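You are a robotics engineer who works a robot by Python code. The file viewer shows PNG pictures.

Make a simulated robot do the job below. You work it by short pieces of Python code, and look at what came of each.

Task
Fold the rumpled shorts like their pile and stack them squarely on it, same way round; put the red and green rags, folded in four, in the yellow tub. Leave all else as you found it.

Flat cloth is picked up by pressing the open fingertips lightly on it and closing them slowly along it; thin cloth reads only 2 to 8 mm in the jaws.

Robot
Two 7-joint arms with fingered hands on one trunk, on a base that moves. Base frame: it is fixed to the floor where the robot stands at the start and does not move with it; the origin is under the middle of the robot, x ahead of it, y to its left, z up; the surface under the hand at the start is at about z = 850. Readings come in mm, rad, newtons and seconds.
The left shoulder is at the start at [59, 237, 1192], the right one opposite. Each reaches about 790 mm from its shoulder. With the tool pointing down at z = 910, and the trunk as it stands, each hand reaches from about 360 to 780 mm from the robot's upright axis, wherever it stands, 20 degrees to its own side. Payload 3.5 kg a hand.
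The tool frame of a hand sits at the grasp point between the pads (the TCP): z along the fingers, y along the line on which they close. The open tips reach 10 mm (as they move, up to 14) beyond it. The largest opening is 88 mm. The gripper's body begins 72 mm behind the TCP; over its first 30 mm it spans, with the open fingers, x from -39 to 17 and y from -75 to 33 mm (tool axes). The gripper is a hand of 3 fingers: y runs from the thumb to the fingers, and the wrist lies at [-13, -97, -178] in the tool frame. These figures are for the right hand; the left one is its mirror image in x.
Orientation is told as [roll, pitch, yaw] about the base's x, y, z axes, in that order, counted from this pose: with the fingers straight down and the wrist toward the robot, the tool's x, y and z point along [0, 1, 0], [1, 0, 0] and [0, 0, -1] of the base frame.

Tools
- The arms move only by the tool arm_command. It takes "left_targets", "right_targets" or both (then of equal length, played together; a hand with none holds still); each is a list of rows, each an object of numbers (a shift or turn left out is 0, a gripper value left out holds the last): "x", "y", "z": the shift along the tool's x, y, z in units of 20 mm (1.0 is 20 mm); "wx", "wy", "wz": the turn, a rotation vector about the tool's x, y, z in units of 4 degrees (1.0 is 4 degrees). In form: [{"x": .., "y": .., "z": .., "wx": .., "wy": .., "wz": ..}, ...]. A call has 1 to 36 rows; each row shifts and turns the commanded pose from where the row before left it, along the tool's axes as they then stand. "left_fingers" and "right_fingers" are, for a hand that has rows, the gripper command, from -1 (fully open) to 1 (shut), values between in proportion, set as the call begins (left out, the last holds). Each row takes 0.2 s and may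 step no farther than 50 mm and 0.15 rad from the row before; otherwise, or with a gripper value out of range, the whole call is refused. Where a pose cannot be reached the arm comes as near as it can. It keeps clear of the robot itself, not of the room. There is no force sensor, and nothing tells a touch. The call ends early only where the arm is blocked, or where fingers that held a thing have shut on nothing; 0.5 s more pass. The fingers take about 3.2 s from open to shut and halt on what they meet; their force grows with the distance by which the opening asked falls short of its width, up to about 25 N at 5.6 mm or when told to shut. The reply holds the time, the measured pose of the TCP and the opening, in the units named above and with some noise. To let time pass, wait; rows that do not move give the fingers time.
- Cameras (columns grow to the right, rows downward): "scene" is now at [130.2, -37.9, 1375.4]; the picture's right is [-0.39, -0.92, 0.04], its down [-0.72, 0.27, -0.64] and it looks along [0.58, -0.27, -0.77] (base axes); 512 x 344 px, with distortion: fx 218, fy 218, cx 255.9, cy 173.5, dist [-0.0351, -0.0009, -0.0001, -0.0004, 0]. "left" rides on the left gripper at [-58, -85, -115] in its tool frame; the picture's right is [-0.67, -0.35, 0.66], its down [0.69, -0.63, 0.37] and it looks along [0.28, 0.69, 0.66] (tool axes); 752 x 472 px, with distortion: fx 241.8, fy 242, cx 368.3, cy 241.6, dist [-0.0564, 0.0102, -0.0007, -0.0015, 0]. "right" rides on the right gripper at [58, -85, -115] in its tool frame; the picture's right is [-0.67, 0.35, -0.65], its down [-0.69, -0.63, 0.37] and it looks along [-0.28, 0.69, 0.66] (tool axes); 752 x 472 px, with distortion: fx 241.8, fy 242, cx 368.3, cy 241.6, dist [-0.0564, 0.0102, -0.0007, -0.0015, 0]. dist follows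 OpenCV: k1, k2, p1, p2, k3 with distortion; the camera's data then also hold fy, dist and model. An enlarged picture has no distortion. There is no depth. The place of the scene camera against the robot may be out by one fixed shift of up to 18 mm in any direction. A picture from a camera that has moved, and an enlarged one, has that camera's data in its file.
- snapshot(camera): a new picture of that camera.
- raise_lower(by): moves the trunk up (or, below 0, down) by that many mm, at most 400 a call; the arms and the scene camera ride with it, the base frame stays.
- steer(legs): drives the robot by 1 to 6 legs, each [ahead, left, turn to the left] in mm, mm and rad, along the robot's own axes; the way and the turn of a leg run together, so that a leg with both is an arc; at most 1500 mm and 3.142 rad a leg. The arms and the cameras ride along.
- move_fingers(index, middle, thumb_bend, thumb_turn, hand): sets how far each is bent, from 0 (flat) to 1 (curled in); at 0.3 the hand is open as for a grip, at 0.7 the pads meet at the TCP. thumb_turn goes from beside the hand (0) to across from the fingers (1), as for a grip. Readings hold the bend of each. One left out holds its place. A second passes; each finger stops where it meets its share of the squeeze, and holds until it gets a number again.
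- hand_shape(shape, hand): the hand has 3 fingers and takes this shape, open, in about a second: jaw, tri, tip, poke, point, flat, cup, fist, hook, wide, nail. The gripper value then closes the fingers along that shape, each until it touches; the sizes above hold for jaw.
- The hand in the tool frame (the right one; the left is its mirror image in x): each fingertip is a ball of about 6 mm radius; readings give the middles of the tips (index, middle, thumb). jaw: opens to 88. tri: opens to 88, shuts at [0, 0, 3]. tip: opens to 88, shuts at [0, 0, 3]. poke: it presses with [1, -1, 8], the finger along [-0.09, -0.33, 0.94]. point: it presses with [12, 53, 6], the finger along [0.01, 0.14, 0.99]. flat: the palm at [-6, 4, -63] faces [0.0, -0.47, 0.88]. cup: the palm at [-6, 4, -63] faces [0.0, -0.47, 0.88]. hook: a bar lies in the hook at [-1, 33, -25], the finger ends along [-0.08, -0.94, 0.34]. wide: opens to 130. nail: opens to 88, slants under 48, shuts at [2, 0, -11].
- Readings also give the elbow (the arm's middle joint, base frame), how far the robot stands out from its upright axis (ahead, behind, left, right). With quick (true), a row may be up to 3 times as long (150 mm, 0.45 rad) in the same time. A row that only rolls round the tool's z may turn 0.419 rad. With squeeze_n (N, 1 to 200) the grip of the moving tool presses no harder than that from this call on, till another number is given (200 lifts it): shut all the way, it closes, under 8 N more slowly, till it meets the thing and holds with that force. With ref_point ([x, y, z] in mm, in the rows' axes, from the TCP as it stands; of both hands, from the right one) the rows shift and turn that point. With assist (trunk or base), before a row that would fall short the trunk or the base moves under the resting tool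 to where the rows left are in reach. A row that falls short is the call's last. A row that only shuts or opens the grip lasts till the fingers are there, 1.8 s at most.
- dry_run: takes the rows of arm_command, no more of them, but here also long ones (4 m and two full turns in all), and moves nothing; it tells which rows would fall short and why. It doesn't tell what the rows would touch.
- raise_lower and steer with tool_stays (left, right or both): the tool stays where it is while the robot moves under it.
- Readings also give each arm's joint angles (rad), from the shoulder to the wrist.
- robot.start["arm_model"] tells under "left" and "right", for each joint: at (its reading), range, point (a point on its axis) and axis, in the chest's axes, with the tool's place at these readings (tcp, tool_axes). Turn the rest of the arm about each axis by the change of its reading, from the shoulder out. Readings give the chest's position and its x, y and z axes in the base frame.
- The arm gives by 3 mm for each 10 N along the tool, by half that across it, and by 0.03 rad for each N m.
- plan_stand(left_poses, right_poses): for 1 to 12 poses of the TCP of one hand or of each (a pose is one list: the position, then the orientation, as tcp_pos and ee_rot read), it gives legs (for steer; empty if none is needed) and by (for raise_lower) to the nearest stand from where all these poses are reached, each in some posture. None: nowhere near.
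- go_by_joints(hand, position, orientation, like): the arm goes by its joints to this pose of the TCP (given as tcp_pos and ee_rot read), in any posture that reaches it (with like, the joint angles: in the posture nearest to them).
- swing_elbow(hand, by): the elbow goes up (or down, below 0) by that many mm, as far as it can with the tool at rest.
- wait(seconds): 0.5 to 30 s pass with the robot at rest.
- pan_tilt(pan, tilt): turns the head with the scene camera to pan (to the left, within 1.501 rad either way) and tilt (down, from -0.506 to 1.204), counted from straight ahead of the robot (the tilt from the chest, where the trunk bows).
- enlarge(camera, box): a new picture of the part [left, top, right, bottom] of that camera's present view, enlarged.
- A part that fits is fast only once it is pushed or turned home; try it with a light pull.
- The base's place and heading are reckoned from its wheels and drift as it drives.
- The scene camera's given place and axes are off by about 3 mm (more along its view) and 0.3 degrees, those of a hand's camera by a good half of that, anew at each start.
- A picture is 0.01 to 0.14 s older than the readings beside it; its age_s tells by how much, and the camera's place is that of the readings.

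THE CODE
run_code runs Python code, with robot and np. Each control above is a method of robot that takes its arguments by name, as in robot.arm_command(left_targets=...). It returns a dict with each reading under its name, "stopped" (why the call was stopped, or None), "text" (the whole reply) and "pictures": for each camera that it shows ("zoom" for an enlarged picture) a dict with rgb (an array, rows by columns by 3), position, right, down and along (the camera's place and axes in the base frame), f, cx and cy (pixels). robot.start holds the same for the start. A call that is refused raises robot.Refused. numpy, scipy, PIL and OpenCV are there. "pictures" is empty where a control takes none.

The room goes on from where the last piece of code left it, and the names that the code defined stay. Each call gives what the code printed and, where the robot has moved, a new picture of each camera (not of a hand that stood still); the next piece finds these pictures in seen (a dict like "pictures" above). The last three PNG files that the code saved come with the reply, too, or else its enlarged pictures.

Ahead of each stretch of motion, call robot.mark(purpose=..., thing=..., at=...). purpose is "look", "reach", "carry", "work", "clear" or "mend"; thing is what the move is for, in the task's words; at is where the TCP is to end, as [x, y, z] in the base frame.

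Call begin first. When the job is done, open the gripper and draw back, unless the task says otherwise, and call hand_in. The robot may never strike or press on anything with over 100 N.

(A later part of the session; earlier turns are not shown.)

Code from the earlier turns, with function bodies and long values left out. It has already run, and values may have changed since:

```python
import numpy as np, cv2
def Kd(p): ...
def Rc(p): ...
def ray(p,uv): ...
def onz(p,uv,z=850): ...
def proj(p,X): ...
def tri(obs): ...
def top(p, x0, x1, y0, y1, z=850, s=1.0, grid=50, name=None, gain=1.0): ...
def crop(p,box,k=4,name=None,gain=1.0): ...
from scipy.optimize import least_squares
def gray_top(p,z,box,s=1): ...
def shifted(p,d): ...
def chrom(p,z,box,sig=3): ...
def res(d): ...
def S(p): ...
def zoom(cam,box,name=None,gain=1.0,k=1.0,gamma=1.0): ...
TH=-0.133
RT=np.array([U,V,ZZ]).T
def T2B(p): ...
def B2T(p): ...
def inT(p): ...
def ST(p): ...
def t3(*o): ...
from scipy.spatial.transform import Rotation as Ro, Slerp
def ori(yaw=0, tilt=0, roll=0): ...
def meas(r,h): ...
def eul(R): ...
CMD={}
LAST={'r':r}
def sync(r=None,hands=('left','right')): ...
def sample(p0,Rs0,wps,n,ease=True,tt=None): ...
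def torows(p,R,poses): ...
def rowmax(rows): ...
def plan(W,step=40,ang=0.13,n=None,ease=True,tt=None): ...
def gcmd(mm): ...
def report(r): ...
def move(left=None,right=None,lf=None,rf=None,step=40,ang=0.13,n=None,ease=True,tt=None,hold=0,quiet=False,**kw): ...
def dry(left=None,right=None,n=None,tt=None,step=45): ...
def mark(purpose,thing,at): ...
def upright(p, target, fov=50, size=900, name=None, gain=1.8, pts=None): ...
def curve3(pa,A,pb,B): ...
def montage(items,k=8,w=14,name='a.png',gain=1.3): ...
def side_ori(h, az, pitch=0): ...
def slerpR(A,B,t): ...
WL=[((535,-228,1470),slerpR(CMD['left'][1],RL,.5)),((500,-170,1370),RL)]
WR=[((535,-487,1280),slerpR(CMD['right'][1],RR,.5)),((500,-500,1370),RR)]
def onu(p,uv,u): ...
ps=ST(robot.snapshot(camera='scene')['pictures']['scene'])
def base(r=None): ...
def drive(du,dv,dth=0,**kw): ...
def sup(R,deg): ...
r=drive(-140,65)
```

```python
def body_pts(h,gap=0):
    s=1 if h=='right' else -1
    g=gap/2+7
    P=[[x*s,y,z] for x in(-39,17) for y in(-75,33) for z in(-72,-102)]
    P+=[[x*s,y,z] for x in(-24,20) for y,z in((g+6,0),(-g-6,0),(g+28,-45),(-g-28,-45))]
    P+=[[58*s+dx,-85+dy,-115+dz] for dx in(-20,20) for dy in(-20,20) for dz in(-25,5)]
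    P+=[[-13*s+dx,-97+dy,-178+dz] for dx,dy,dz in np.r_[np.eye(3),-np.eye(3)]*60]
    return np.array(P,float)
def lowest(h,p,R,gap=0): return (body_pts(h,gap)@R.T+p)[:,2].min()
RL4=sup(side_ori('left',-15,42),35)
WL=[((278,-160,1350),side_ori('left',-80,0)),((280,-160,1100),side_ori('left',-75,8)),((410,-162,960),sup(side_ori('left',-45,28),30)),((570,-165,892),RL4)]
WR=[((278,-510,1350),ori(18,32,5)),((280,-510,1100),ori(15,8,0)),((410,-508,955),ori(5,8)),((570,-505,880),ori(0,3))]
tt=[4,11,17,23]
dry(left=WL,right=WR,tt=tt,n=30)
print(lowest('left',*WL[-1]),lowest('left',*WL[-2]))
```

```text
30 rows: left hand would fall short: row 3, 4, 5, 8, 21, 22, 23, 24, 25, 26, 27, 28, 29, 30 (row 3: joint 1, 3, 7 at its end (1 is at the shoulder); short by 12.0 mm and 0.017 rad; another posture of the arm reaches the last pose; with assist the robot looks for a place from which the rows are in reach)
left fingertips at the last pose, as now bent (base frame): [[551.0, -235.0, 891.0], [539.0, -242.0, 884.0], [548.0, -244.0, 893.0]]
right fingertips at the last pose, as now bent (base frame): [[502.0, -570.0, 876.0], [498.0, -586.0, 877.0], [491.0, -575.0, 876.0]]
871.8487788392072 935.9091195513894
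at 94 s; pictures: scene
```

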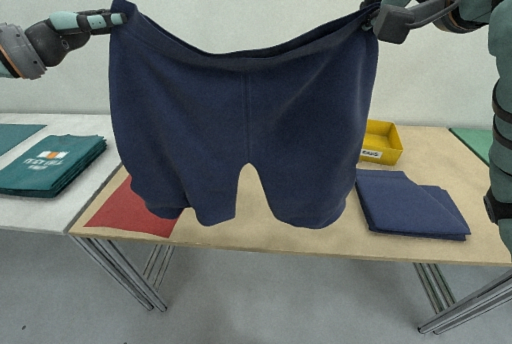

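```python
AM=robot.start['arm_model']
def chest(r=None):
    r=r or LAST['r'];return B2T(r['chest position']),RT.T@np.array(r['chest axes']).T
def fk(h,q,ch=None,full=False):
    m=AM[h];R=np.eye(3);t=np.zeros(3);pts=[]
    for i in range(7):
        a=np.array(m['axis'][i]);a=a/np.linalg.norm(a);p=np.array(m['point'][i])
        pts.append(R@p+t)
        Ri=Ro.from_rotvec(a*(q[i]-m['at'][i])).as_matrix()
        t=t+R@(p-Ri@p);R=R@Ri
    c,C=ch or chest()
    P=C@(R@np.array(m['tcp'])+t)+c;Q=C@R@np.array(m['tool_axes']).T
    return (P,Q,np.array(pts)@C.T+c) if full else (P,Q)
def ik(h,p,R,q0,ch=None,w=0.3,fix=None,margin=0.02):
    rg=np.array(AM[h]['range']);ch=ch or chest()
    def f(q):
        P,Q=fk(h,q,ch)
        e=np.r_[P-p,Ro.from_matrix(Q.T@R).as_rotvec()*300,w*(q-q0)]
        return e if fix is None else np.r_[e,200*(q[fix[0]]-fix[1])]
    s=least_squares(f,np.clip(q0,rg[:,0]+margin+.01,rg[:,1]-margin-.01),bounds=(rg[:,0]+margin,rg[:,1]-margin))
    return s.x,float(np.linalg.norm(s.fun[:6]))
q=np.array(LAST['r']['left_joint angles']);print(fk('left',q)[0].round(),CMD['left'][0])
qq=q.copy()
for q3 in np.arange(-2.3,0.3,0.25):
    qq,e=ik('left',*CMD['left'],qq,fix=(2,q3));print(qq.round(2),round(e,1),fk('left',qq,full=True)[2][3].round())
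print('along path from natural posture')
qq=np.array([1.1,0.8,-0.8,2.1,-0.5,-1.0,1.5])
for p,R in WL:
    qq,e=ik('left',np.array(p,float),R,qq,w=1);print(qq.round(2),round(e,1),fk('left',qq,full=True)[2][3].round())
```

```text
[ 357. -106. 1373.] [ 360.0029771  -108.01456605 1370.9       ]
[ 2.59  1.76 -2.3   1.98  0.74  0.25  2.76] 0.0 [ -25.  172. 1333.]
[ 2.38  1.78 -2.05  1.99  0.57  0.22  2.92] 0.0 [ -23.  177. 1322.]
[ 2.15  1.8  -1.8   2.    0.52  0.19  2.98] 3.1 [ -20.  180. 1313.]
[ 1.91  1.8  -1.55  2.01  0.52  0.17  2.98] 7.6 [ -17.  182. 1304.]
[ 1.68  1.8  -1.31  2.02  0.53  0.15  2.98] 12.1 [ -16.  185. 1295.]
[ 1.45  1.79 -1.06  2.03  0.53  0.12  2.98] 16.9 [ -16.  188. 1286.]
[ 1.21  1.79 -0.81  2.05  0.54  0.1   2.98] 22.5 [ -18.  191. 1277.]
[ 0.98  1.79 -0.57  2.07  0.54  0.08  2.98] 29.0 [ -25.  194. 1270.]
[ 0.73  1.84 -0.32  2.08  0.56  0.1   2.98] 36.1 [ -40.  195. 1273.]
[ 0.01  2.55 -0.03  1.9   1.33  0.83  2.27] 4.6 [ -44.   80. 1426.]
[-0.06  2.33  0.2   1.88  1.21  0.57  2.39] 0.0 [ -40.  125. 1387.]
along path from natural posture
[ 0.71  1.26  0.19  2.3   1.64 -0.94  2.26] 0.0 [  45.  179. 1141.]
[ 0.07  0.88  0.02  2.44  1.11 -0.71  1.79] 0.0 [-68. 142. 989.]
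[ 0.42  0.26 -0.17  2.05  0.61 -1.75  2.54] 0.0 [ 34. -28. 912.]
[ 1.07  0.04 -0.09  0.82  0.15 -1.63  2.98] 0.0 [ 176. -134. 1030.]
at 94 s; pictures: none, as the robot has not moved
```

```python
q0=np.array(LAST['r']['left_joint angles'])
for tp,R in [((360,-120,1365),CMD['left'][1]),((360,-135,1360),side_ori('left',-80,5)),((360,-150,1360),side_ori('left',-80,10))]:
  for q3 in (-0.6,-0.2,0.2):
    q1,e=ik('left',np.array(tp,float),R,np.array([0.9,1.2,q3,2.2,1.6,-0.9,2.2]),fix=(2,q3))
    path=[fk('left',q0+(q1-q0)*t) for t in np.linspace(0,1,11)]
    print(tp,q1.round(2),round(e,1),'dist',[round(float(np.linalg.norm(P-CMD['right'][0]))) for P,_ in path],'dev',round(max(np.linalg.norm(P-np.array(tp)) for P,_ in path)),'rot',round(max(np.degrees(Ro.from_matrix(Q.T@R).magnitude()) for _,Q in path)))
```

```text
(360, -120, 1365) [ 1.11  1.69 -0.6   2.    2.26 -0.2   1.39] 0.0 dist [329, 326, 323, 321, 319, 317, 316, 315, 314, 314, 316] dev 25 rot 5
(360, -120, 1365) [ 0.86  1.48 -0.2   1.98  1.87 -0.45  1.78] 0.0 dist [329, 317, 305, 293, 283, 277, 274, 276, 284, 297, 316] dev 49 rot 5
(360, -120, 1365) [ 0.86  0.93  0.2   1.98  1.7  -1.13  1.97] 0.0 dist [329, 294, 256, 219, 189, 170, 166, 178, 208, 254, 316] dev 154 rot 14
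(360, -135, 1360) [ 1.21  1.64 -0.6   1.97  2.06 -0.46  1.63] 0.0 dist [329, 326, 322, 319, 315, 311, 308, 304, 302, 301, 301] dev 37 rot 11
(360, -135, 1360) [ 0.98  1.41 -0.2   1.96  1.88 -0.75  1.83] 0.0 dist [329, 317, 303, 290, 278, 269, 264, 264, 270, 282, 301] dev 52 rot 10
(360, -135, 1360) [ 0.98  0.88  0.2   1.95  1.76 -1.43  2.  ] 0.0 dist [329, 294, 256, 219, 188, 167, 161, 171, 199, 242, 301] dev 147 rot 12
(360, -150, 1360) [ 1.28  1.58 -0.6   1.96  1.97 -0.62  1.76] 0.0 dist [329, 324, 319, 313, 307, 301, 295, 291, 287, 285, 286] dev 45 rot 15
(360, -150, 1360) [ 1.06  1.33 -0.2   1.95  1.85 -0.94  1.91] 0.0 dist [329, 314, 298, 282, 267, 255, 248, 247, 252, 265, 286] dev 55 rot 15
(360, -150, 1360) [ 1.06  0.8   0.2   1.95  1.76 -1.63  2.06] 0.0 dist [329, 292, 252, 213, 179, 157, 150, 159, 185, 228, 286] dev 147 rot 15
at 94 s; pictures: none, as the robot has not moved
```

```python
def gbj(h,p,R,like):
    r=robot.go_by_joints(hand=h,position=[float(x) for x in T2B(p)],orientation=[float(x) for x in eul(R)],like=[float(x) for x in like]);LAST['r']=r
    CMD[h]=(np.array(p,float),R);report(r)
    if r['stopped']: print(r['text'])
    return r
tp=np.array([345,-125,1362.]);R=side_ori('left',-80,3)
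q1,e=ik('left',tp,R,np.array([1.0,1.5,-0.35,2.0,1.9,-0.6,1.7]),fix=(2,-0.35));print(q1.round(2),e)
mark('work','shorts',tp)
r=gbj('left',tp,R,q1)
RL4=sup(side_ori('left',-20,45),20)
WL=[((278,-160,1345),side_ori('left',-80,3)),((280,-160,1100),side_ori('left',-75,10)),((410,-162,960),sup(side_ori('left',-48,30),18)),((570,-165,892),RL4)]
dry(left=WL,right=WR,tt=tt,n=30)
print(lowest('left',*WL[-1]),lowest('left',*WL[-2]))
```

```text
[ 0.98  1.64 -0.35  2.    2.06 -0.48  1.65] 0.00041716673721186584
Traceback (most recent call last):
  File "code55", line 10, in <module>
    r=gbj('left',tp,R,q1)
  File "code55", line 3, in gbj
    r=robot.go_by_joints(hand=h,position=[float(x) for x in T2B(p)],orientation=[float(x) for x in eul(R)],like=[float(x) for x in like]);LAST['r']=r
Refused: it found no way there; nothing moved
at 94 s; pictures: scene
```

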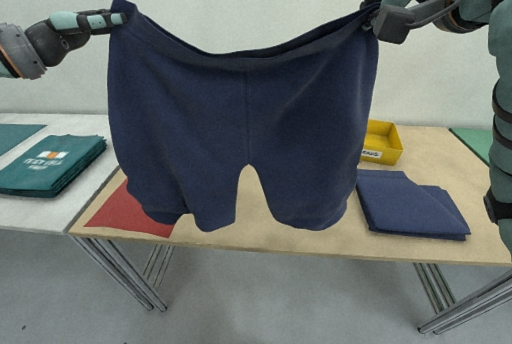

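```python
q0=np.array(LAST['r']['left_joint angles'])
print([fk('left',q0+(q1-q0)*t)[0].round() for t in np.linspace(0,1,6)])
def sh(W): return W
opts={
'a':[((300,-160,1345),side_ori('left',-70,10)),((280,-160,1100),side_ori('left',-60,15)),((410,-162,960),sup(side_ori('left',-40,30),10)),((570,-165,892),sup(side_ori('left',-20,45),15))],
'b':[((300,-160,1345),sup(side_ori('left',-70,10),-30)),((280,-160,1100),sup(side_ori('left',-60,15),-20)),((410,-162,960),sup(side_ori('left',-40,30),0)),((570,-165,892),sup(side_ori('left',-20,45),15))],
'c':[((300,-160,1345),sup(side_ori('left',-55,0),-15)),((280,-160,1100),sup(side_ori('left',-55,15),0)),((410,-162,960),sup(side_ori('left',-40,30),0)),((570,-165,892),sup(side_ori('left',-20,45),15))],
}
for k,W in opts.items():
    print(k);dry(left=W,right=WR,tt=tt,n=30)
```

```text
[array([ 357., -106., 1373.]), array([ 372., -117., 1384.]), array([ 381., -125., 1384.]), array([ 381., -131., 1377.]), array([ 369., -131., 1368.]), array([ 345., -125., 1362.])]
a
30 rows: left hand would fall short: row 3, 4, 5, 6 (row 3: joint 3, 7 at its end (1 is at the shoulder); short by 17.0 mm and 0.052 rad; another posture of the arm reaches the last pose; with assist the robot looks for a place from which the rows are in reach)
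left fingertips at the last pose, as now bent (base frame): [[551.0, -237.0, 892.0], [539.0, -238.0, 883.0], [546.0, -245.0, 891.0]]
right fingertips at the last pose, as now bent (base frame): [[502.0, -570.0, 876.0], [498.0, -586.0, 877.0], [491.0, -575.0, 876.0]]
b
30 rows: left hand would fall short: row 3, 11, 12, 13, 14, 15 (row 3: the arm can't take that pose from this posture; short by 9.0 mm and 0.052 rad; another posture of the arm reaches the last pose; with assist the robot looks for a place from which the rows are in reach)
left fingertips at the last pose, as now bent (base frame): [[551.0, -237.0, 892.0], [539.0, -238.0, 883.0], [546.0, -245.0, 891.0]]
right fingertips at the last pose, as now bent (base frame): [[502.0, -570.0, 876.0], [498.0, -586.0, 877.0], [491.0, -575.0, 876.0]]
c
30 rows: left hand would fall short: row 7, 8, 9, 10, 11, 12, 13 (row 7: joint 4, 7 at its end (1 is at the shoulder); short by 17.0 mm and 0.035 rad; another posture of the arm reaches the last pose; with assist the robot looks for a place from which the rows are in reach)
left fingertips at the last pose, as now bent (base frame): [[551.0, -237.0, 892.0], [539.0, -238.0, 883.0], [546.0, -245.0, 891.0]]
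right fingertips at the last pose, as now bent (base frame): [[502.0, -570.0, 876.0], [498.0, -586.0, 877.0], [491.0, -575.0, 876.0]]
at 98 s; pictures: scene
```

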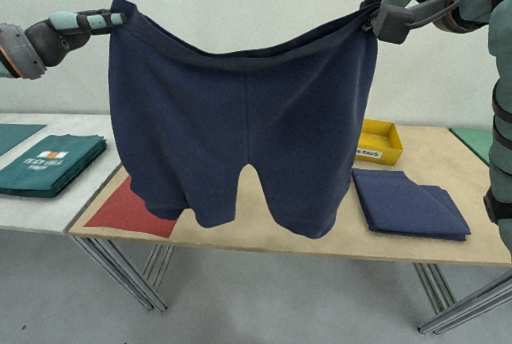

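```python
def dryq(left=None,right=None,n=None,tt=None,step=45):
    W={h:w for h,w in(('left',left),('right',right)) if w is not None}
    poses,rows=plan(W,step,0.14,n,True,tt)
    t=robot.dry_run(**{h+'_targets':rows[h][:36] for h in W})['text']
    return t.split('\n')[0].split('; another')[0][:230]
tail=[((410,-162,960),sup(side_ori('left',-42,30),12)),((570,-165,892),sup(side_ori('left',-20,45),18))]
WR=[((285,-510,1330),ori(18,32,5)),((280,-510,1100),ori(15,8,0)),((410,-508,955),ori(5,8)),((570,-505,880),ori(0,3))]
good=[]
for az,pi,su in [(-80,0,-15),(-70,0,-15),(-70,10,-12),(-85,-5,-10),(-85,10,-15),(-90,15,-25),(-65,-10,-10),(-75,-10,-20)]:
    for az2,pi2,su2 in [(-75,10,0),(-68,18,-8)]:
        W=[((288,-160,1330),sup(side_ori('left',az,pi),su)),((280,-160,1100),sup(side_ori('left',az2,pi2),su2))]+tail
        t=dryq(left=W,right=WR,tt=[5,11,17,23],n=30);print(az,pi,su,az2,pi2,su2,t)
        if 'every row' in t: good.append(W)
    if len(good)>=2: break
```

```text
-80 0 -15 -75 10 0 left hand would fall short: row 22 (row 22: joint 5 at its end (1 is at the shoulder); short by 15.0 mm and 0.052 rad
-80 0 -15 -68 18 -8 left hand would fall short: row 12, 13, 14, 15, 22, 23, 24, 25, 26, 27, 28, 29, 30 (row 12: joint 3, 4 at its end (1 is at the shoulder); short by 29.0 mm and 0.035 rad
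-70 0 -15 -75 10 0 left hand would fall short: row 3, 22, 23, 24, 25, 26, 27, 28, 29, 30 (row 3: the arm can't take that pose from this posture; short by 9.0 mm and 0.017 rad
-70 0 -15 -68 18 -8 left hand would fall short: row 3, 11, 12, 15, 22, 23, 24, 25, 26, 27, 28, 29, 30 (row 3: the arm can't take that pose from this posture; short by 9.0 mm and 0.017 rad
-70 10 -12 -75 10 0 left hand would fall short: row 4, 10, 11, 12, 13, 14, 15, 16, 17, 18, 19, 20, 21, 22, 23, 24, 25, 26, 27, 28 (row 4: joint 1, 3 at its end (1 is at the shoulder); short by 10.0 mm and 0.035 rad
-70 10 -12 -68 18 -8 left hand would fall short: row 4, 10, 11, 12, 13, 14, 15, 16, 17, 18, 19, 20, 21, 22, 23, 24, 25, 26 (row 4: joint 1, 3 at its end (1 is at the shoulder); short by 10.0 mm and 0.035 rad
-85 -5 -10 -75 10 0 left hand would fall short: row 22 (row 22: joint 5 at its end (1 is at the shoulder); short by 15.0 mm and 0.07 rad
-85 -5 -10 -68 18 -8 left hand would fall short: row 13, 14, 15, 22, 23, 24, 25, 26, 27, 28, 29, 30 (row 13: joint 3, 4 at its end (1 is at the shoulder); short by 36.0 mm and 0.07 rad
-85 10 -15 -75 10 0 left hand would fall short: row 22 (row 22: joint 5 at its end (1 is at the shoulder); short by 15.0 mm and 0.052 rad
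-85 10 -15 -68 18 -8 left hand would fall short: row 10, 11, 12, 13, 14, 15, 16, 17, 18, 19, 20, 21, 22, 23, 24, 25, 26 (row 10: joint 3, 7 at its end (1 is at the shoulder); short by 12.0 mm and 0.017 rad
-90 15 -25 -75 10 0 left hand would fall short: row 22 (row 22: joint 5 at its end (1 is at the shoulder); short by 15.0 mm and 0.052 rad
-90 15 -25 -68 18 -8 left hand would fall short: row 13, 14, 15, 22, 23, 24, 25, 26, 27, 28, 29, 30 (row 13: joint 3, 4 at its end (1 is at the shoulder); short by 9.0 mm and 0.017 rad
-65 -10 -10 -75 10 0 left hand would fall short: row 3, 22, 23, 24, 25, 26, 27, 28, 29, 30 (row 3: the arm can't take that pose from this posture; short by 17.0 mm and 0.052 rad
-65 -10 -10 -68 18 -8 left hand would fall short: row 3, 12, 22, 23, 24, 25, 26, 27, 28, 29, 30 (row 3: the arm can't take that pose from this posture; short by 17.0 mm and 0.052 rad
-75 -10 -20 -75 10 0 left hand would fall short: row 22 (row 22: joint 5 at its end (1 is at the shoulder); short by 15.0 mm and 0.07 rad
-75 -10 -20 -68 18 -8 left hand would fall short: row 11, 12, 14, 15, 22, 23, 24, 25, 26, 27, 28, 29, 30 (row 11: joint 3, 4 at its end (1 is at the shoulder); short by 38.0 mm and 0.07 rad
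at 102 s; pictures: scene
```

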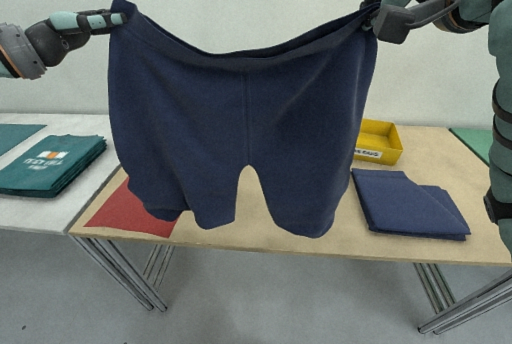

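```python
q0=np.array(LAST['r']['left_joint angles']);print(q0)
def desc_side(R,h='left'):
    z=R[:,2];az=np.degrees(np.arctan2(z[1],z[0]));pi=np.degrees(np.arcsin(-z[2]))
    s=-np.degrees(Ro.from_matrix(side_ori(h,az,pi).T@R).as_rotvec()[2]);return np.round([az,pi,s])
print(desc_side(CMD['left'][1]))
def ikpos(h,p,q0,q6):
    rg=np.array(AM[h]['range'])
    f=lambda q:np.r_[fk(h,q)[0]-p,3*(q-q0),300*(q[5]-q6)]
    return least_squares(f,q0,bounds=(rg[:,0]+.05,rg[:,1]-.05)).x
for tp in [(360,-108,1371),(330,-135,1340),(300,-160,1300)]:
    for q6 in (0,-0.3,-0.6):
        q=ikpos('left',np.array(tp,float),q0,q6);print(tp,q.round(2),desc_side(fk('left',q)[1]))
```

```text
[ 2.599  1.775 -2.292  1.986  0.675  0.241  2.819]
[-80.  -5.   0.]
(360, -108, 1371) [ 2.63  1.79 -2.26  2.05  0.67  0.    2.82] [-72.   1.  -5.]
(360, -108, 1371) [ 2.67  1.8  -2.23  2.14  0.68 -0.3   2.82] [-62.   7. -13.]
(360, -108, 1371) [ 2.7   1.78 -2.21  2.22  0.68 -0.6   2.82] [-51.  13. -22.]
(330, -135, 1340) [ 2.63  1.84 -2.28  2.18  0.67  0.    2.81] [-77.   2.  -3.]
(330, -135, 1340) [ 2.67  1.85 -2.24  2.27  0.68 -0.3   2.81] [-67.   9. -11.]
(330, -135, 1340) [ 2.7   1.82 -2.22  2.35  0.69 -0.6   2.81] [-56.  15. -20.]
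(300, -160, 1300) [ 2.6   1.86 -2.31  2.3   0.66  0.    2.8 ] [-82.   4.   1.]
(300, -160, 1300) [ 2.64  1.88 -2.27  2.39  0.68 -0.3   2.8 ] [-72.  11.  -7.]
(300, -160, 1300) [ 2.69  1.85 -2.25  2.46  0.74 -0.6   2.79] [-62.  18. -15.]
at 102 s; pictures: none, as the robot has not moved
```

```python
R1=sup(side_ori('left',-54,12),-20)
pL,pR=CMD['left'][0],CMD['right'][0]
print(dryq(left=[(pL+[0,0,-8],R1)],right=[(pR+[0,-10,-8],CMD['right'][1])],n=6))
WR=[(pR+[0,-10,-8],ori(8,45,5)),((295,-505,1310),ori(18,30,5)),((280,-510,1100),ori(15,8,0)),((410,-508,955),ori(5,8)),((570,-505,880),ori(0,3))]
for a,b in [((-60,15,-15),(-66,18,-5)),((-60,15,-15),(-60,25,-10)),((-65,12,-5),(-70,20,0))]:
    W=[(pL+[0,0,-8],R1),((295,-155,1310),sup(side_ori('left',*a[:2]),a[2])),((280,-160,1100),sup(side_ori('left',*b[:2]),b[2]))]+tail
    print(a,b,dryq(left=W,right=WR,tt=[5,10,17,24,30],n=34))
```

```text
every row is in reach
(-60, 15, -15) (-66, 18, -5) left hand would fall short: row 13, 14, 15, 16, 17, 18, 19, 20, 21, 22 (row 13: joint 1, 3, 4 at its end (1 is at the shoulder); short by 10.0 mm and 0.017 rad
(-60, 15, -15) (-60, 25, -10) left hand would fall short: row 13, 14, 15, 16, 17, 18, 19, 20, 21 (row 13: joint 1, 3, 4 at its end (1 is at the shoulder); short by 12.0 mm and 0.017 rad
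(-65, 12, -5) (-70, 20, 0) left hand would fall short: row 15, 16, 17, 18, 19, 20, 21, 22, 23, 24 (row 15: joint 3, 4 at its end (1 is at the shoulder); short by 32.0 mm and 0.017 rad
at 102 s; pictures: scene
```

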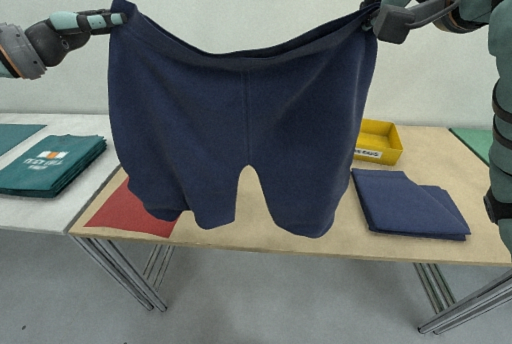

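```python
mark('work','shorts',pL+[0,0,-8])
r=move(left=[(pL+[0,0,-8],R1)],right=[(pR+[0,-10,-8],ori(8,45,5))],n=6)
r=robot.swing_elbow(hand='left',by=-200);LAST['r']=r;report(r)
WR=[((290,-507,1320),ori(18,30,5)),((280,-510,1100),ori(15,8,0)),((410,-508,955),ori(5,8)),((570,-505,880),ori(0,3))]
WL=[((290,-157,1320),sup(side_ori('left',-70,8),-8)),((280,-160,1100),side_ori('left',-75,12))]+tail
print(dryq(left=WL,right=WR,tt=[5,11,18,24],n=30))
```

```text
t=103.2 stopped=None
 left: [ 360.1 -108.6 1364.1] err=[ 0.1 -0.6  1.2] rot_err=0.1 gap=0.0 elbow=[ -37.  176. 1324.] q=[ 2.55  1.82 -2.06  2.23  0.7  -0.54  2.79]
 right: [ 363.6 -446.7 1362.9] err=[ 0.9 -0.9 -0.6] rot_err=0.1 gap=0.0 elbow=[ 209. -676. 1195.] q=[ 1.45  0.7  -0.22  2.11  1.33 -2.19  1.56]
t=105.8 stopped=None
 left: [ 360.7 -108.6 1363.6] err=[ 0.7 -0.6  0.7] rot_err=0.1 gap=0.0 elbow=[  63.  172. 1171.] q=[ 0.88  1.3   0.02  2.19  1.23 -1.13  2.21]
 right: [ 363.7 -446.7 1363. ] err=[ 1.1 -0.8 -0.5] rot_err=0.1 gap=0.0 elbow=[ 209. -676. 1195.] q=[ 1.45  0.7  -0.22  2.12  1.33 -2.2   1.56]
every row is in reach
at 106 s; pictures: scene, right, left
```

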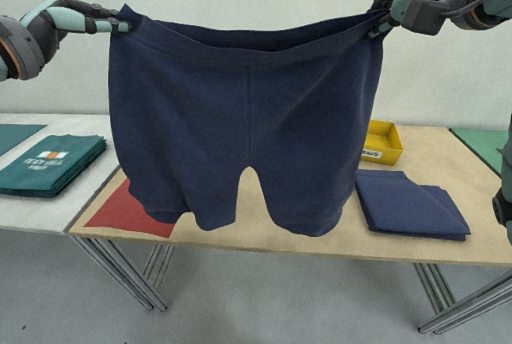

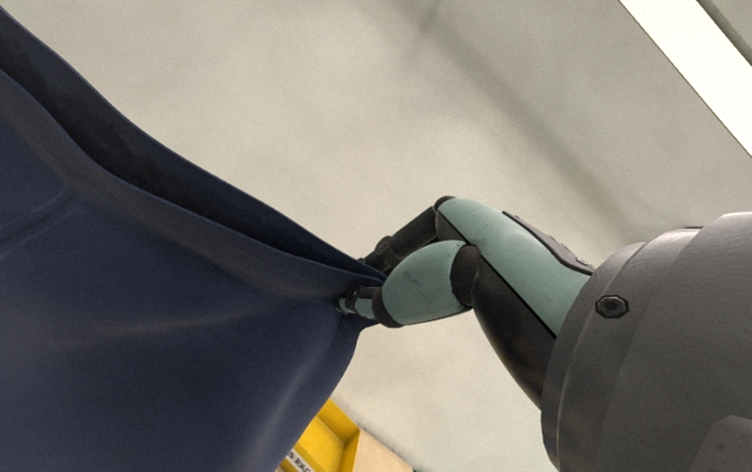

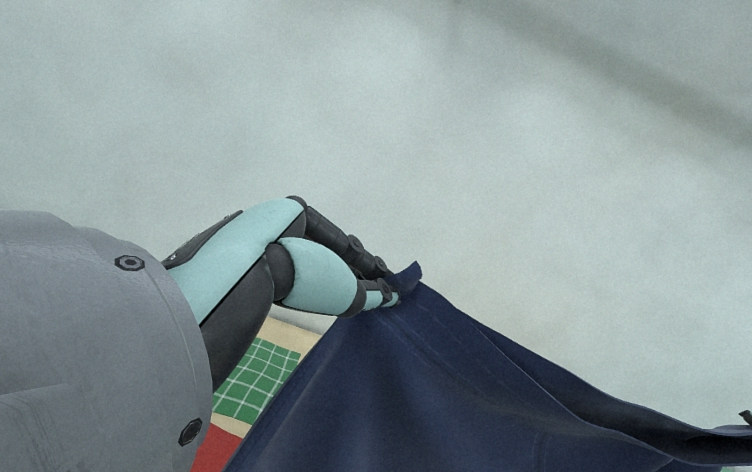

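```python
WR=[((282,-508,1350),ori(20,32,5)),((278,-510,1100),ori(15,8,0)),((410,-508,955),ori(5,8)),((570,-505,885),ori(0,3))]
WL=[((282,-158,1350),sup(side_ori('left',-72,8),-8)),((278,-160,1100),side_ori('left',-76,12))]+tail
tt=[6,14,22,29]
t=dryq(left=WL,right=WR,tt=tt,n=34);print(t)
if 'every row' in t:
    mark('work','shorts',(570,-335,888))
    r=move(left=WL,right=WR,tt=tt,n=34)
    r=robot.pan_tilt(pan=0.0,tilt=0.9);LAST['r']=r
```

```text
every row is in reach
t=115.2 stopped=None
 left: [ 570.3 -164.8  892.6] err=[0.3 0.2 0.6] rot_err=0.4 gap=0.0 elbow=[ 160. -114. 1004.] q=[ 0.96  0.1  -0.21  1.    0.12 -1.56  2.66]
 right: [ 571.6 -504.8  885.6] err=[1.6 0.2 0.6] rot_err=0.3 gap=0.0 elbow=[ 190. -612. 1053.] q=[ 1.09  0.37 -0.48  0.88  0.77 -1.21  0.8 ]
at 117 s; pictures: scene, right, left
```

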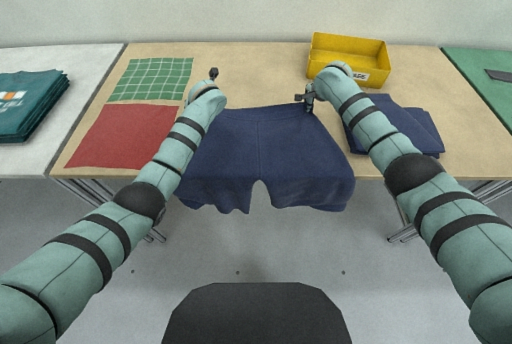

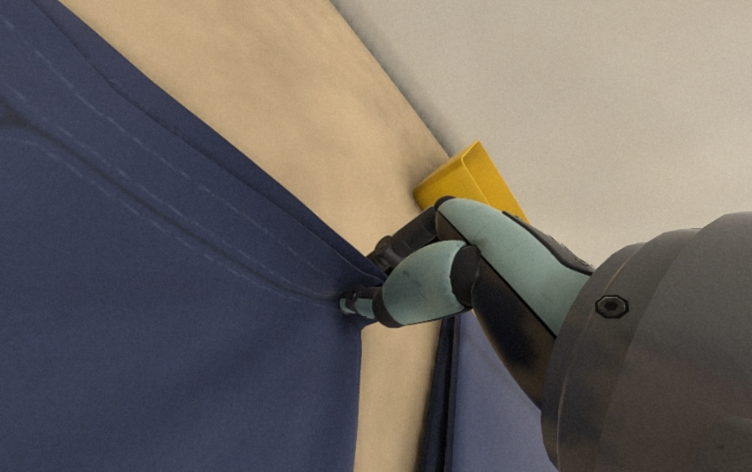

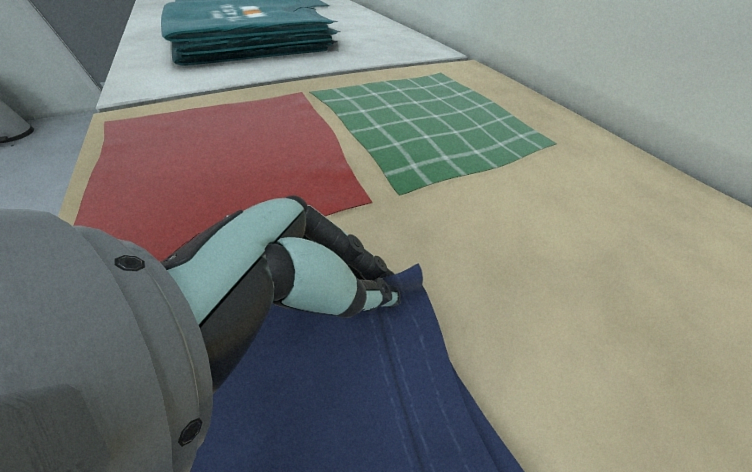

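```python
P4=dict(seen)
top(ST(seen['scene']),150,1000,-1000,250,z=852,s=1.0,grid=50,name='a.png',gain=1.4)
top(inT(seen['right']),400,900,-800,-350,z=852,s=1.6,grid=50,name='b.png',gain=1.3)
print(onz(inT(seen['right']),[(414,196)],852),onz(inT(seen['left']),[(371,203),(303,93),(105,122)],854))
print(LAST['r']['stands out'])
```

```text
[[ 791.49846571 -543.91673566  852.        ]] [[620.61287256 -62.37295473 854.        ]
 [636.72723822 211.54443185 854.        ]
 [357.35918148 230.4939661  854.        ]]
[740.0, 260.0, 300.0, 360.0]
at 117 s; pictures: a.png, b.png
```

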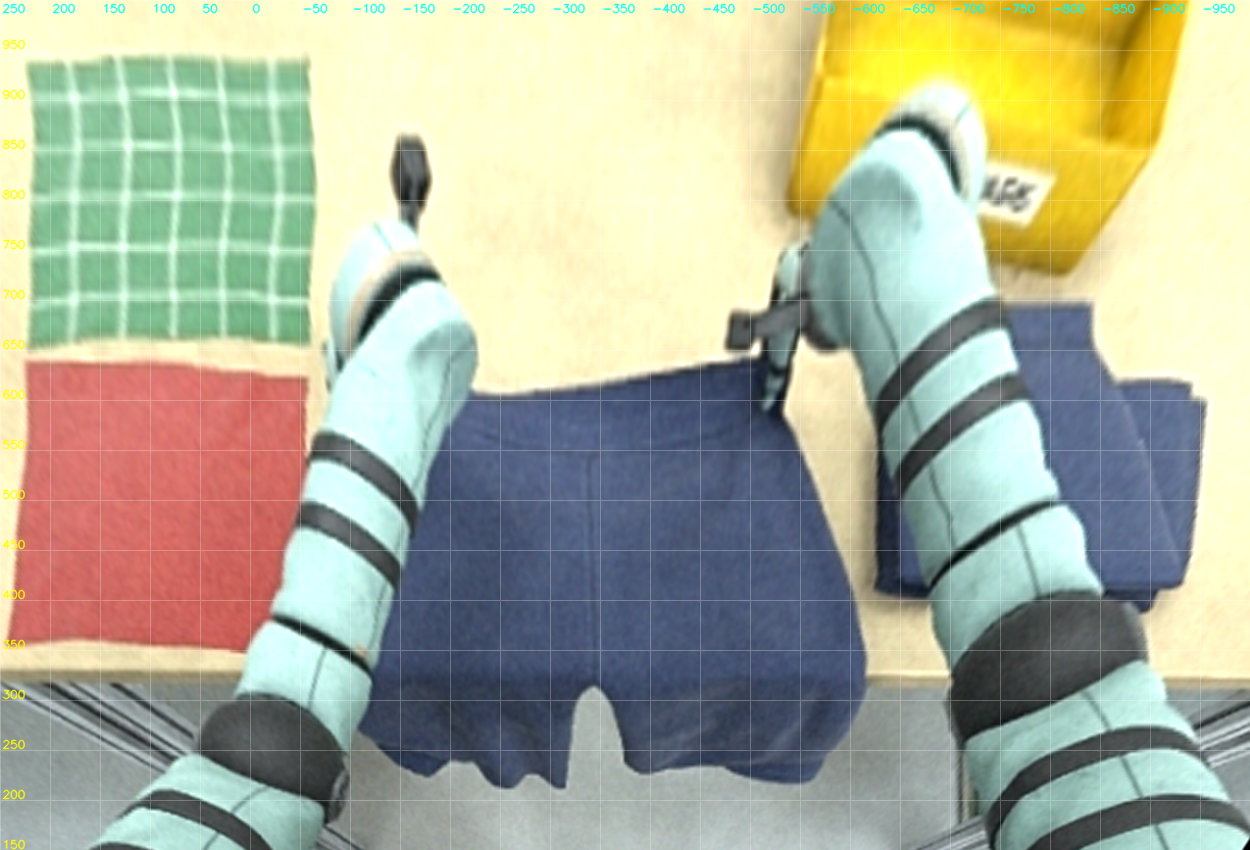

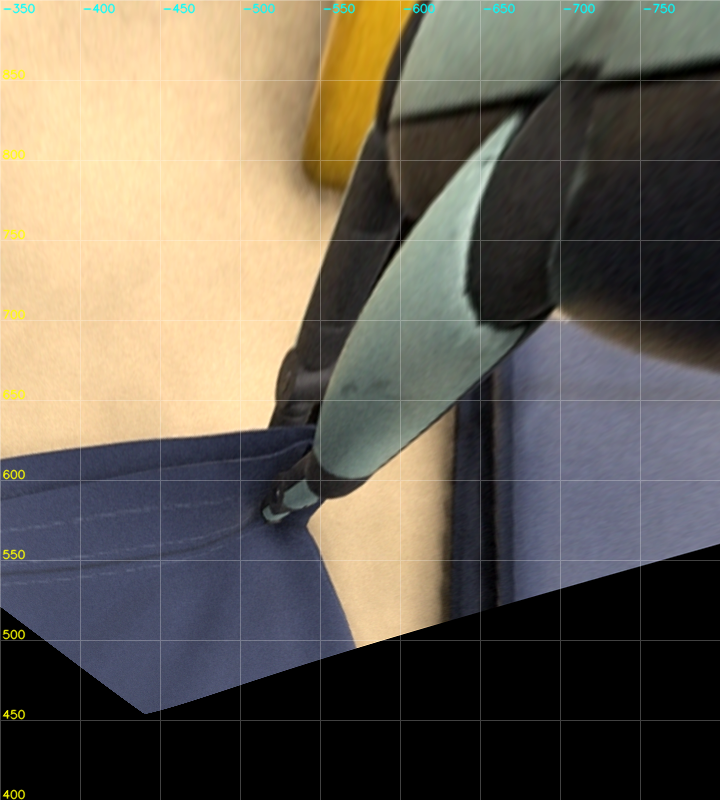

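```python
mark('work','shorts',(775,-330,888))
r=drive(203,5)
top(ST(robot.snapshot(camera='scene')['pictures']['scene']),200,950,-900,150,z=852,s=1.2,grid=50,name='a.png',gain=1.4)
```

```text
base [ 6.44440e+01 -3.26336e+02 -3.00000e-03] stands out [740.0, 260.0, 300.0, 360.0]
t=118.9 stopped=None
 left: [ 771.4 -160.3  893. ] err=[0. 0. 0.] rot_err=0.0 gap=0.0 elbow=[ 362. -109. 1004.] q=[ 0.96  0.1  -0.21  1.01  0.12 -1.57  2.66]
 right: [ 772.9 -500.   885.6] err=[0. 0. 0.] rot_err=0.0 gap=0.0 elbow=[ 391. -608. 1053.] q=[ 1.09  0.37 -0.48  0.88  0.77 -1.21  0.8 ]
at 119 s; pictures: scene, right, left, a.png
```

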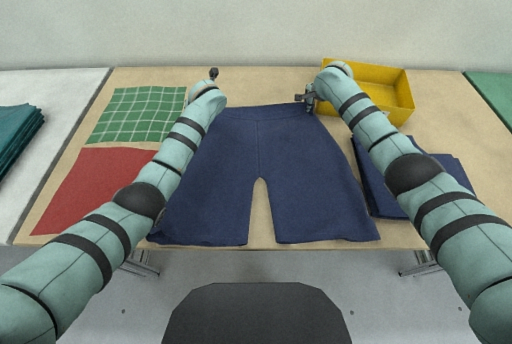

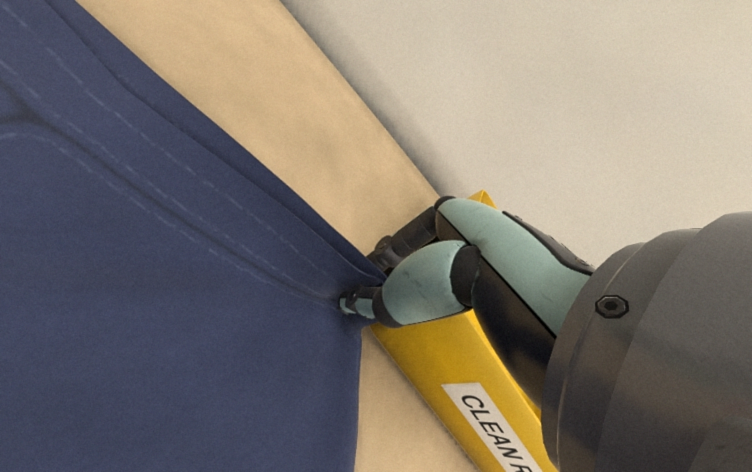

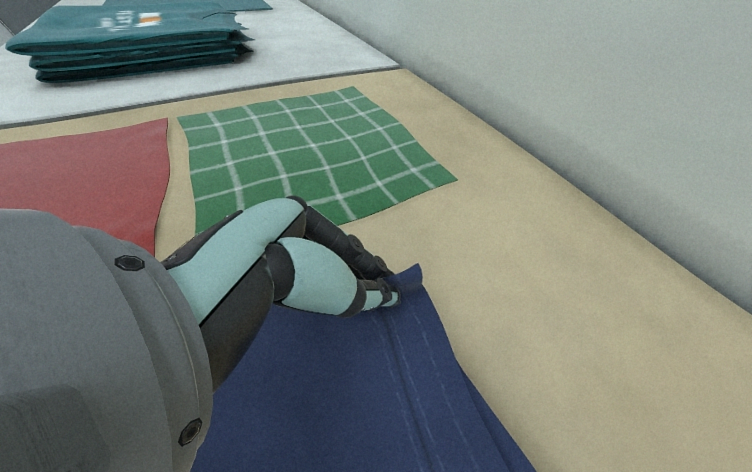

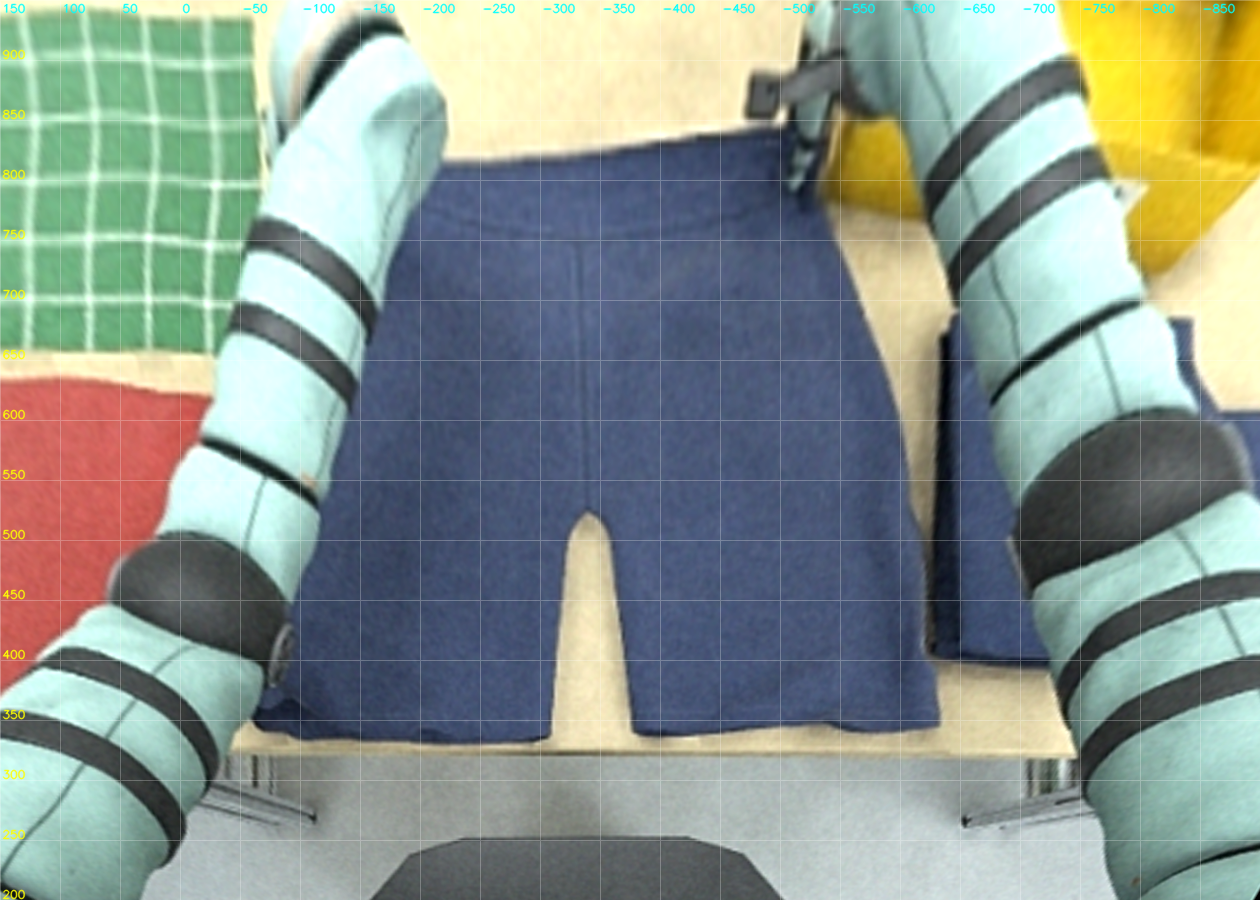

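```python
p=CMD['right'][0]
mark('clear','shorts',p+[0,5,75])
r=move(right=[(p+[3,-2,-8],None)],rf=40,n=2,hold=4,quiet=True)
W=[(p+[6,3,45],ori(0,5)),((640,-470,985),ori(35,5)),((450,-400,990),ori(75,0))]
print(dryq(right=W))
mark('reach','left hem corner of the shorts',W[-1][0])
r=move(right=W,rf=56)
Zs=zoom('scene',[130,190,230,260],'b.png',gain=2.2,k=2)
```

```text
every row is in reach
t=124.0 stopped=None
 left: [ 771.1 -160.7  893. ] err=[-0.3 -0.3  0. ] rot_err=0.0 gap=0.0 elbow=[ 363. -110. 1004.] q=[ 0.96  0.1  -0.21  1.    0.12 -1.56  2.66]
 right: [ 449.2 -400.4  989.4] err=[-0.8 -0.4 -0.6] rot_err=0.3 gap=55.4 elbow=[ 326. -721. 1026.] q=[ 0.8   0.71 -0.52  2.2   1.8  -1.8   0.5 ]
at 124 s; pictures: scene, right, b.png
```

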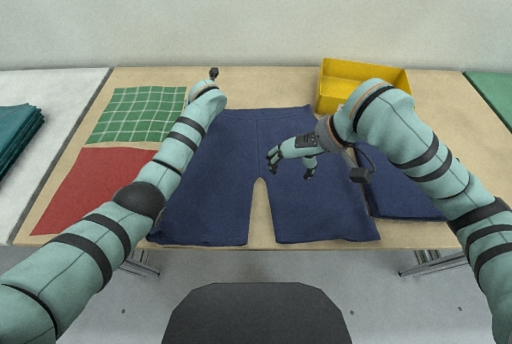

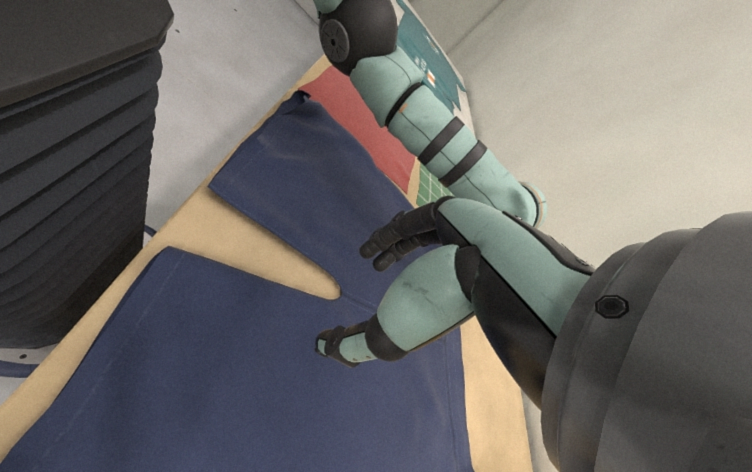

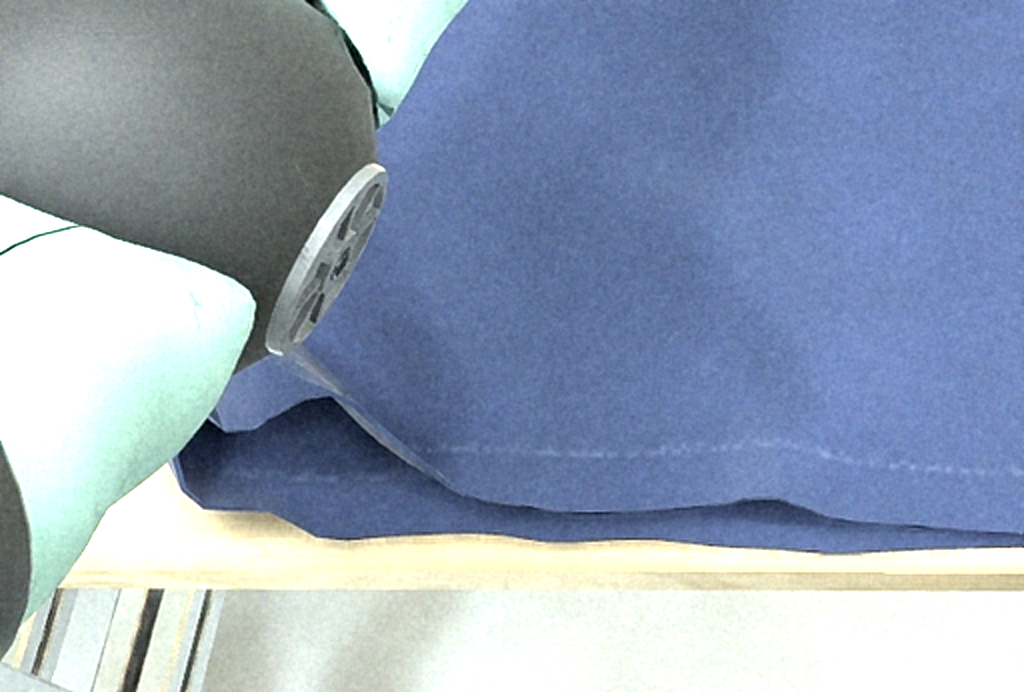

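```python
print('column corner',t3((ST(seen['scene']),(213,283)),(inT(seen['right']),(172,12))))
def chest_at(du,dv,dz=0):
    c,C=chest();return (c+np.array([du,dv,dz]),C)
qL=np.array(LAST['r']['left_joint angles']);qR=np.array(LAST['r']['right_joint angles'])
for dv in (100,140,180):
    ch=chest_at(0,dv)
    a,ea=ik('left',*CMD['left'],qL,ch);b,eb=ik('right',np.array([375,-90,863.]),ori(90),qR,ch)
    print(dv,a.round(2),round(ea,1),fk('left',a,ch,True)[2][[3,5]].round().tolist(),'|',b.round(2),round(eb,1),fk('right',b,ch,True)[2][[3,5]].round().tolist())
print(desc_side(CMD['left'][1]))
```

```text
column corner (array([ 246., -250.,  951.]), array([5.9, 5.9]))
100 [ 1.17 -0.07 -0.28  0.64  0.03 -1.5   2.85] 0.0 [[379.0, -78.0, 1051.0], [632.0, -213.0, 1031.0]] | [ 0.78  0.12 -0.97  1.79  1.26 -1.57  0.27] 0.0 [[316.0, -451.0, 955.0], [388.0, -187.0, 1041.0]]
140 [ 1.43 -0.14 -0.64  0.19  0.33 -1.3   2.98] 1.2 [[386.0, -86.0, 1112.0], [631.0, -212.0, 1031.0]] | [ 0.72  0.23 -0.93  1.91  1.31 -1.61  0.26] 0.0 [[307.0, -446.0, 948.0], [388.0, -187.0, 1041.0]]
180 [ 1.42 -0.23 -0.27  0.19 -0.05 -1.31  2.98] 17.7 [[379.0, -60.0, 1114.0], [617.0, -200.0, 1034.0]] | [ 0.66  0.33 -0.88  2.01  1.36 -1.64  0.23] 0.0 [[294.0, -441.0, 944.0], [388.0, -187.0, 1041.0]]
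[-20.  45.  17.]
at 124 s; pictures: none, as the robot has not moved
```

```python
pL=CMD['left'][0]
for dv in (100,130):
  ch=chest_at(0,dv)
  for az,pi,su in [(-40,40,20),(-55,35,25)]:
    R=sup(side_ori('left',az,pi),su);a=qL.copy()
    for q3 in (-0.3,-0.9,-1.4):
        a,ea=ik('left',pL,R,a,ch,fix=(2,q3));print(dv,az,a.round(2),round(ea,1),fk('left',a,ch,True)[2][[3,5]].round().tolist(),round(lowest('left',pL,R)))
```

```text
100 -40 [ 0.96  0.05 -0.3   0.98  0.16 -1.28  2.45] 0.0 [[360.0, -27.0, 1003.0], [616.0, -155.0, 1023.0]] 872
100 -40 [ 1.13  0.31 -0.9   0.99  0.59 -1.28  2.82] 0.0 [[394.0, 25.0, 1051.0], [616.0, -155.0, 1023.0]] 872
100 -40 [ 1.36  0.4  -1.39  0.93  0.9  -1.11  2.98] 10.7 [[417.0, 27.0, 1109.0], [626.0, -152.0, 1026.0]] 872
100 -55 [ 0.92  0.15 -0.3   1.03  0.42 -1.1   2.15] 0.0 [[358.0, 5.0, 997.0], [621.0, -108.0, 1019.0]] 871
100 -55 [ 1.1   0.42 -0.9   1.04  0.71 -0.99  2.54] 0.0 [[389.0, 58.0, 1050.0], [621.0, -108.0, 1019.0]] 871
100 -55 [ 1.32  0.52 -1.4   1.05  0.86 -0.82  2.83] 0.0 [[412.0, 66.0, 1110.0], [621.0, -108.0, 1019.0]] 871
130 -40 [ 1.01 -0.01 -0.3   0.9   0.11 -1.27  2.49] 0.0 [[363.0, -18.0, 1013.0], [616.0, -155.0, 1023.0]] 872
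130 -40 [ 1.17  0.23 -0.9   0.91  0.56 -1.27  2.84] 0.0 [[396.0, 27.0, 1055.0], [616.0, -155.0, 1023.0]] 872
130 -40 [ 1.38  0.3  -1.39  0.83  0.91 -1.11  2.98] 10.6 [[417.0, 25.0, 1108.0], [626.0, -153.0, 1025.0]] 872
130 -55 [ 0.96  0.08 -0.3   0.97  0.35 -1.09  2.19] 0.0 [[361.0, 13.0, 1003.0], [621.0, -108.0, 1019.0]] 871
130 -55 [ 1.12  0.34 -0.9   0.98  0.67 -1.    2.57] 0.0 [[393.0, 63.0, 1051.0], [621.0, -108.0, 1019.0]] 871
130 -55 [ 1.34  0.44 -1.4   0.99  0.86 -0.84  2.85] 0.0 [[415.0, 72.0, 1108.0], [621.0, -108.0, 1019.0]] 871
at 124 s; pictures: none, as the robot has not moved
```

```python
mark('reach','left hem corner of the shorts',(450,-280,990))
RLs=sup(side_ori('left',-55,35),25)
r=move(left=[(pL,RLs)],quiet=True)
r=drive(0,120,tool_stays='left')
r=robot.swing_elbow(hand='left',by=85);LAST['r']=r;report(r)
Zs=zoom('scene',[170,180,290,260],'b.png',gain=2.2,k=2)
top(ST(robot.snapshot(camera='scene')['pictures']['scene']),250,900,-700,150,z=856,s=1.4,grid=50,name='a.png',gain=1.5)
```

```text
base [ 6.51460e+01 -2.10924e+02  1.00000e-03] stands out [720.0, 260.0, 300.0, 470.0]
t=128.8 stopped=None
 left: [ 771.9 -160.6  893.3] err=[0. 0. 0.] rot_err=0.0 gap=0.0 elbow=[359.  12. 998.] q=[ 0.94  0.11 -0.3   1.03  0.38 -1.12  2.18]
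 right: [ 449.9 -279.7  989. ] err=[0. 0. 0.] rot_err=0.0 gap=55.4 elbow=[ 326. -601. 1026.] q=[ 0.8   0.71 -0.52  2.2   1.8  -1.8   0.5 ]
t=130.2 stopped=None
 left: [ 772.2 -161.2  893.6] err=[ 0.3 -0.7  0.3] rot_err=0.2 gap=0.0 elbow=[ 406.   74. 1084.] q=[ 1.24  0.46 -1.19  1.04  0.79 -0.93  2.75]
 right: [ 449.9 -280.2  988.8] err=[ 0.1 -0.5 -0.2] rot_err=0.1 gap=55.4 elbow=[ 326. -601. 1025.] q=[ 0.8   0.71 -0.52  2.2   1.8  -1.8   0.5 ]
at 130 s; pictures: scene, right, left, b.png, a.png
```

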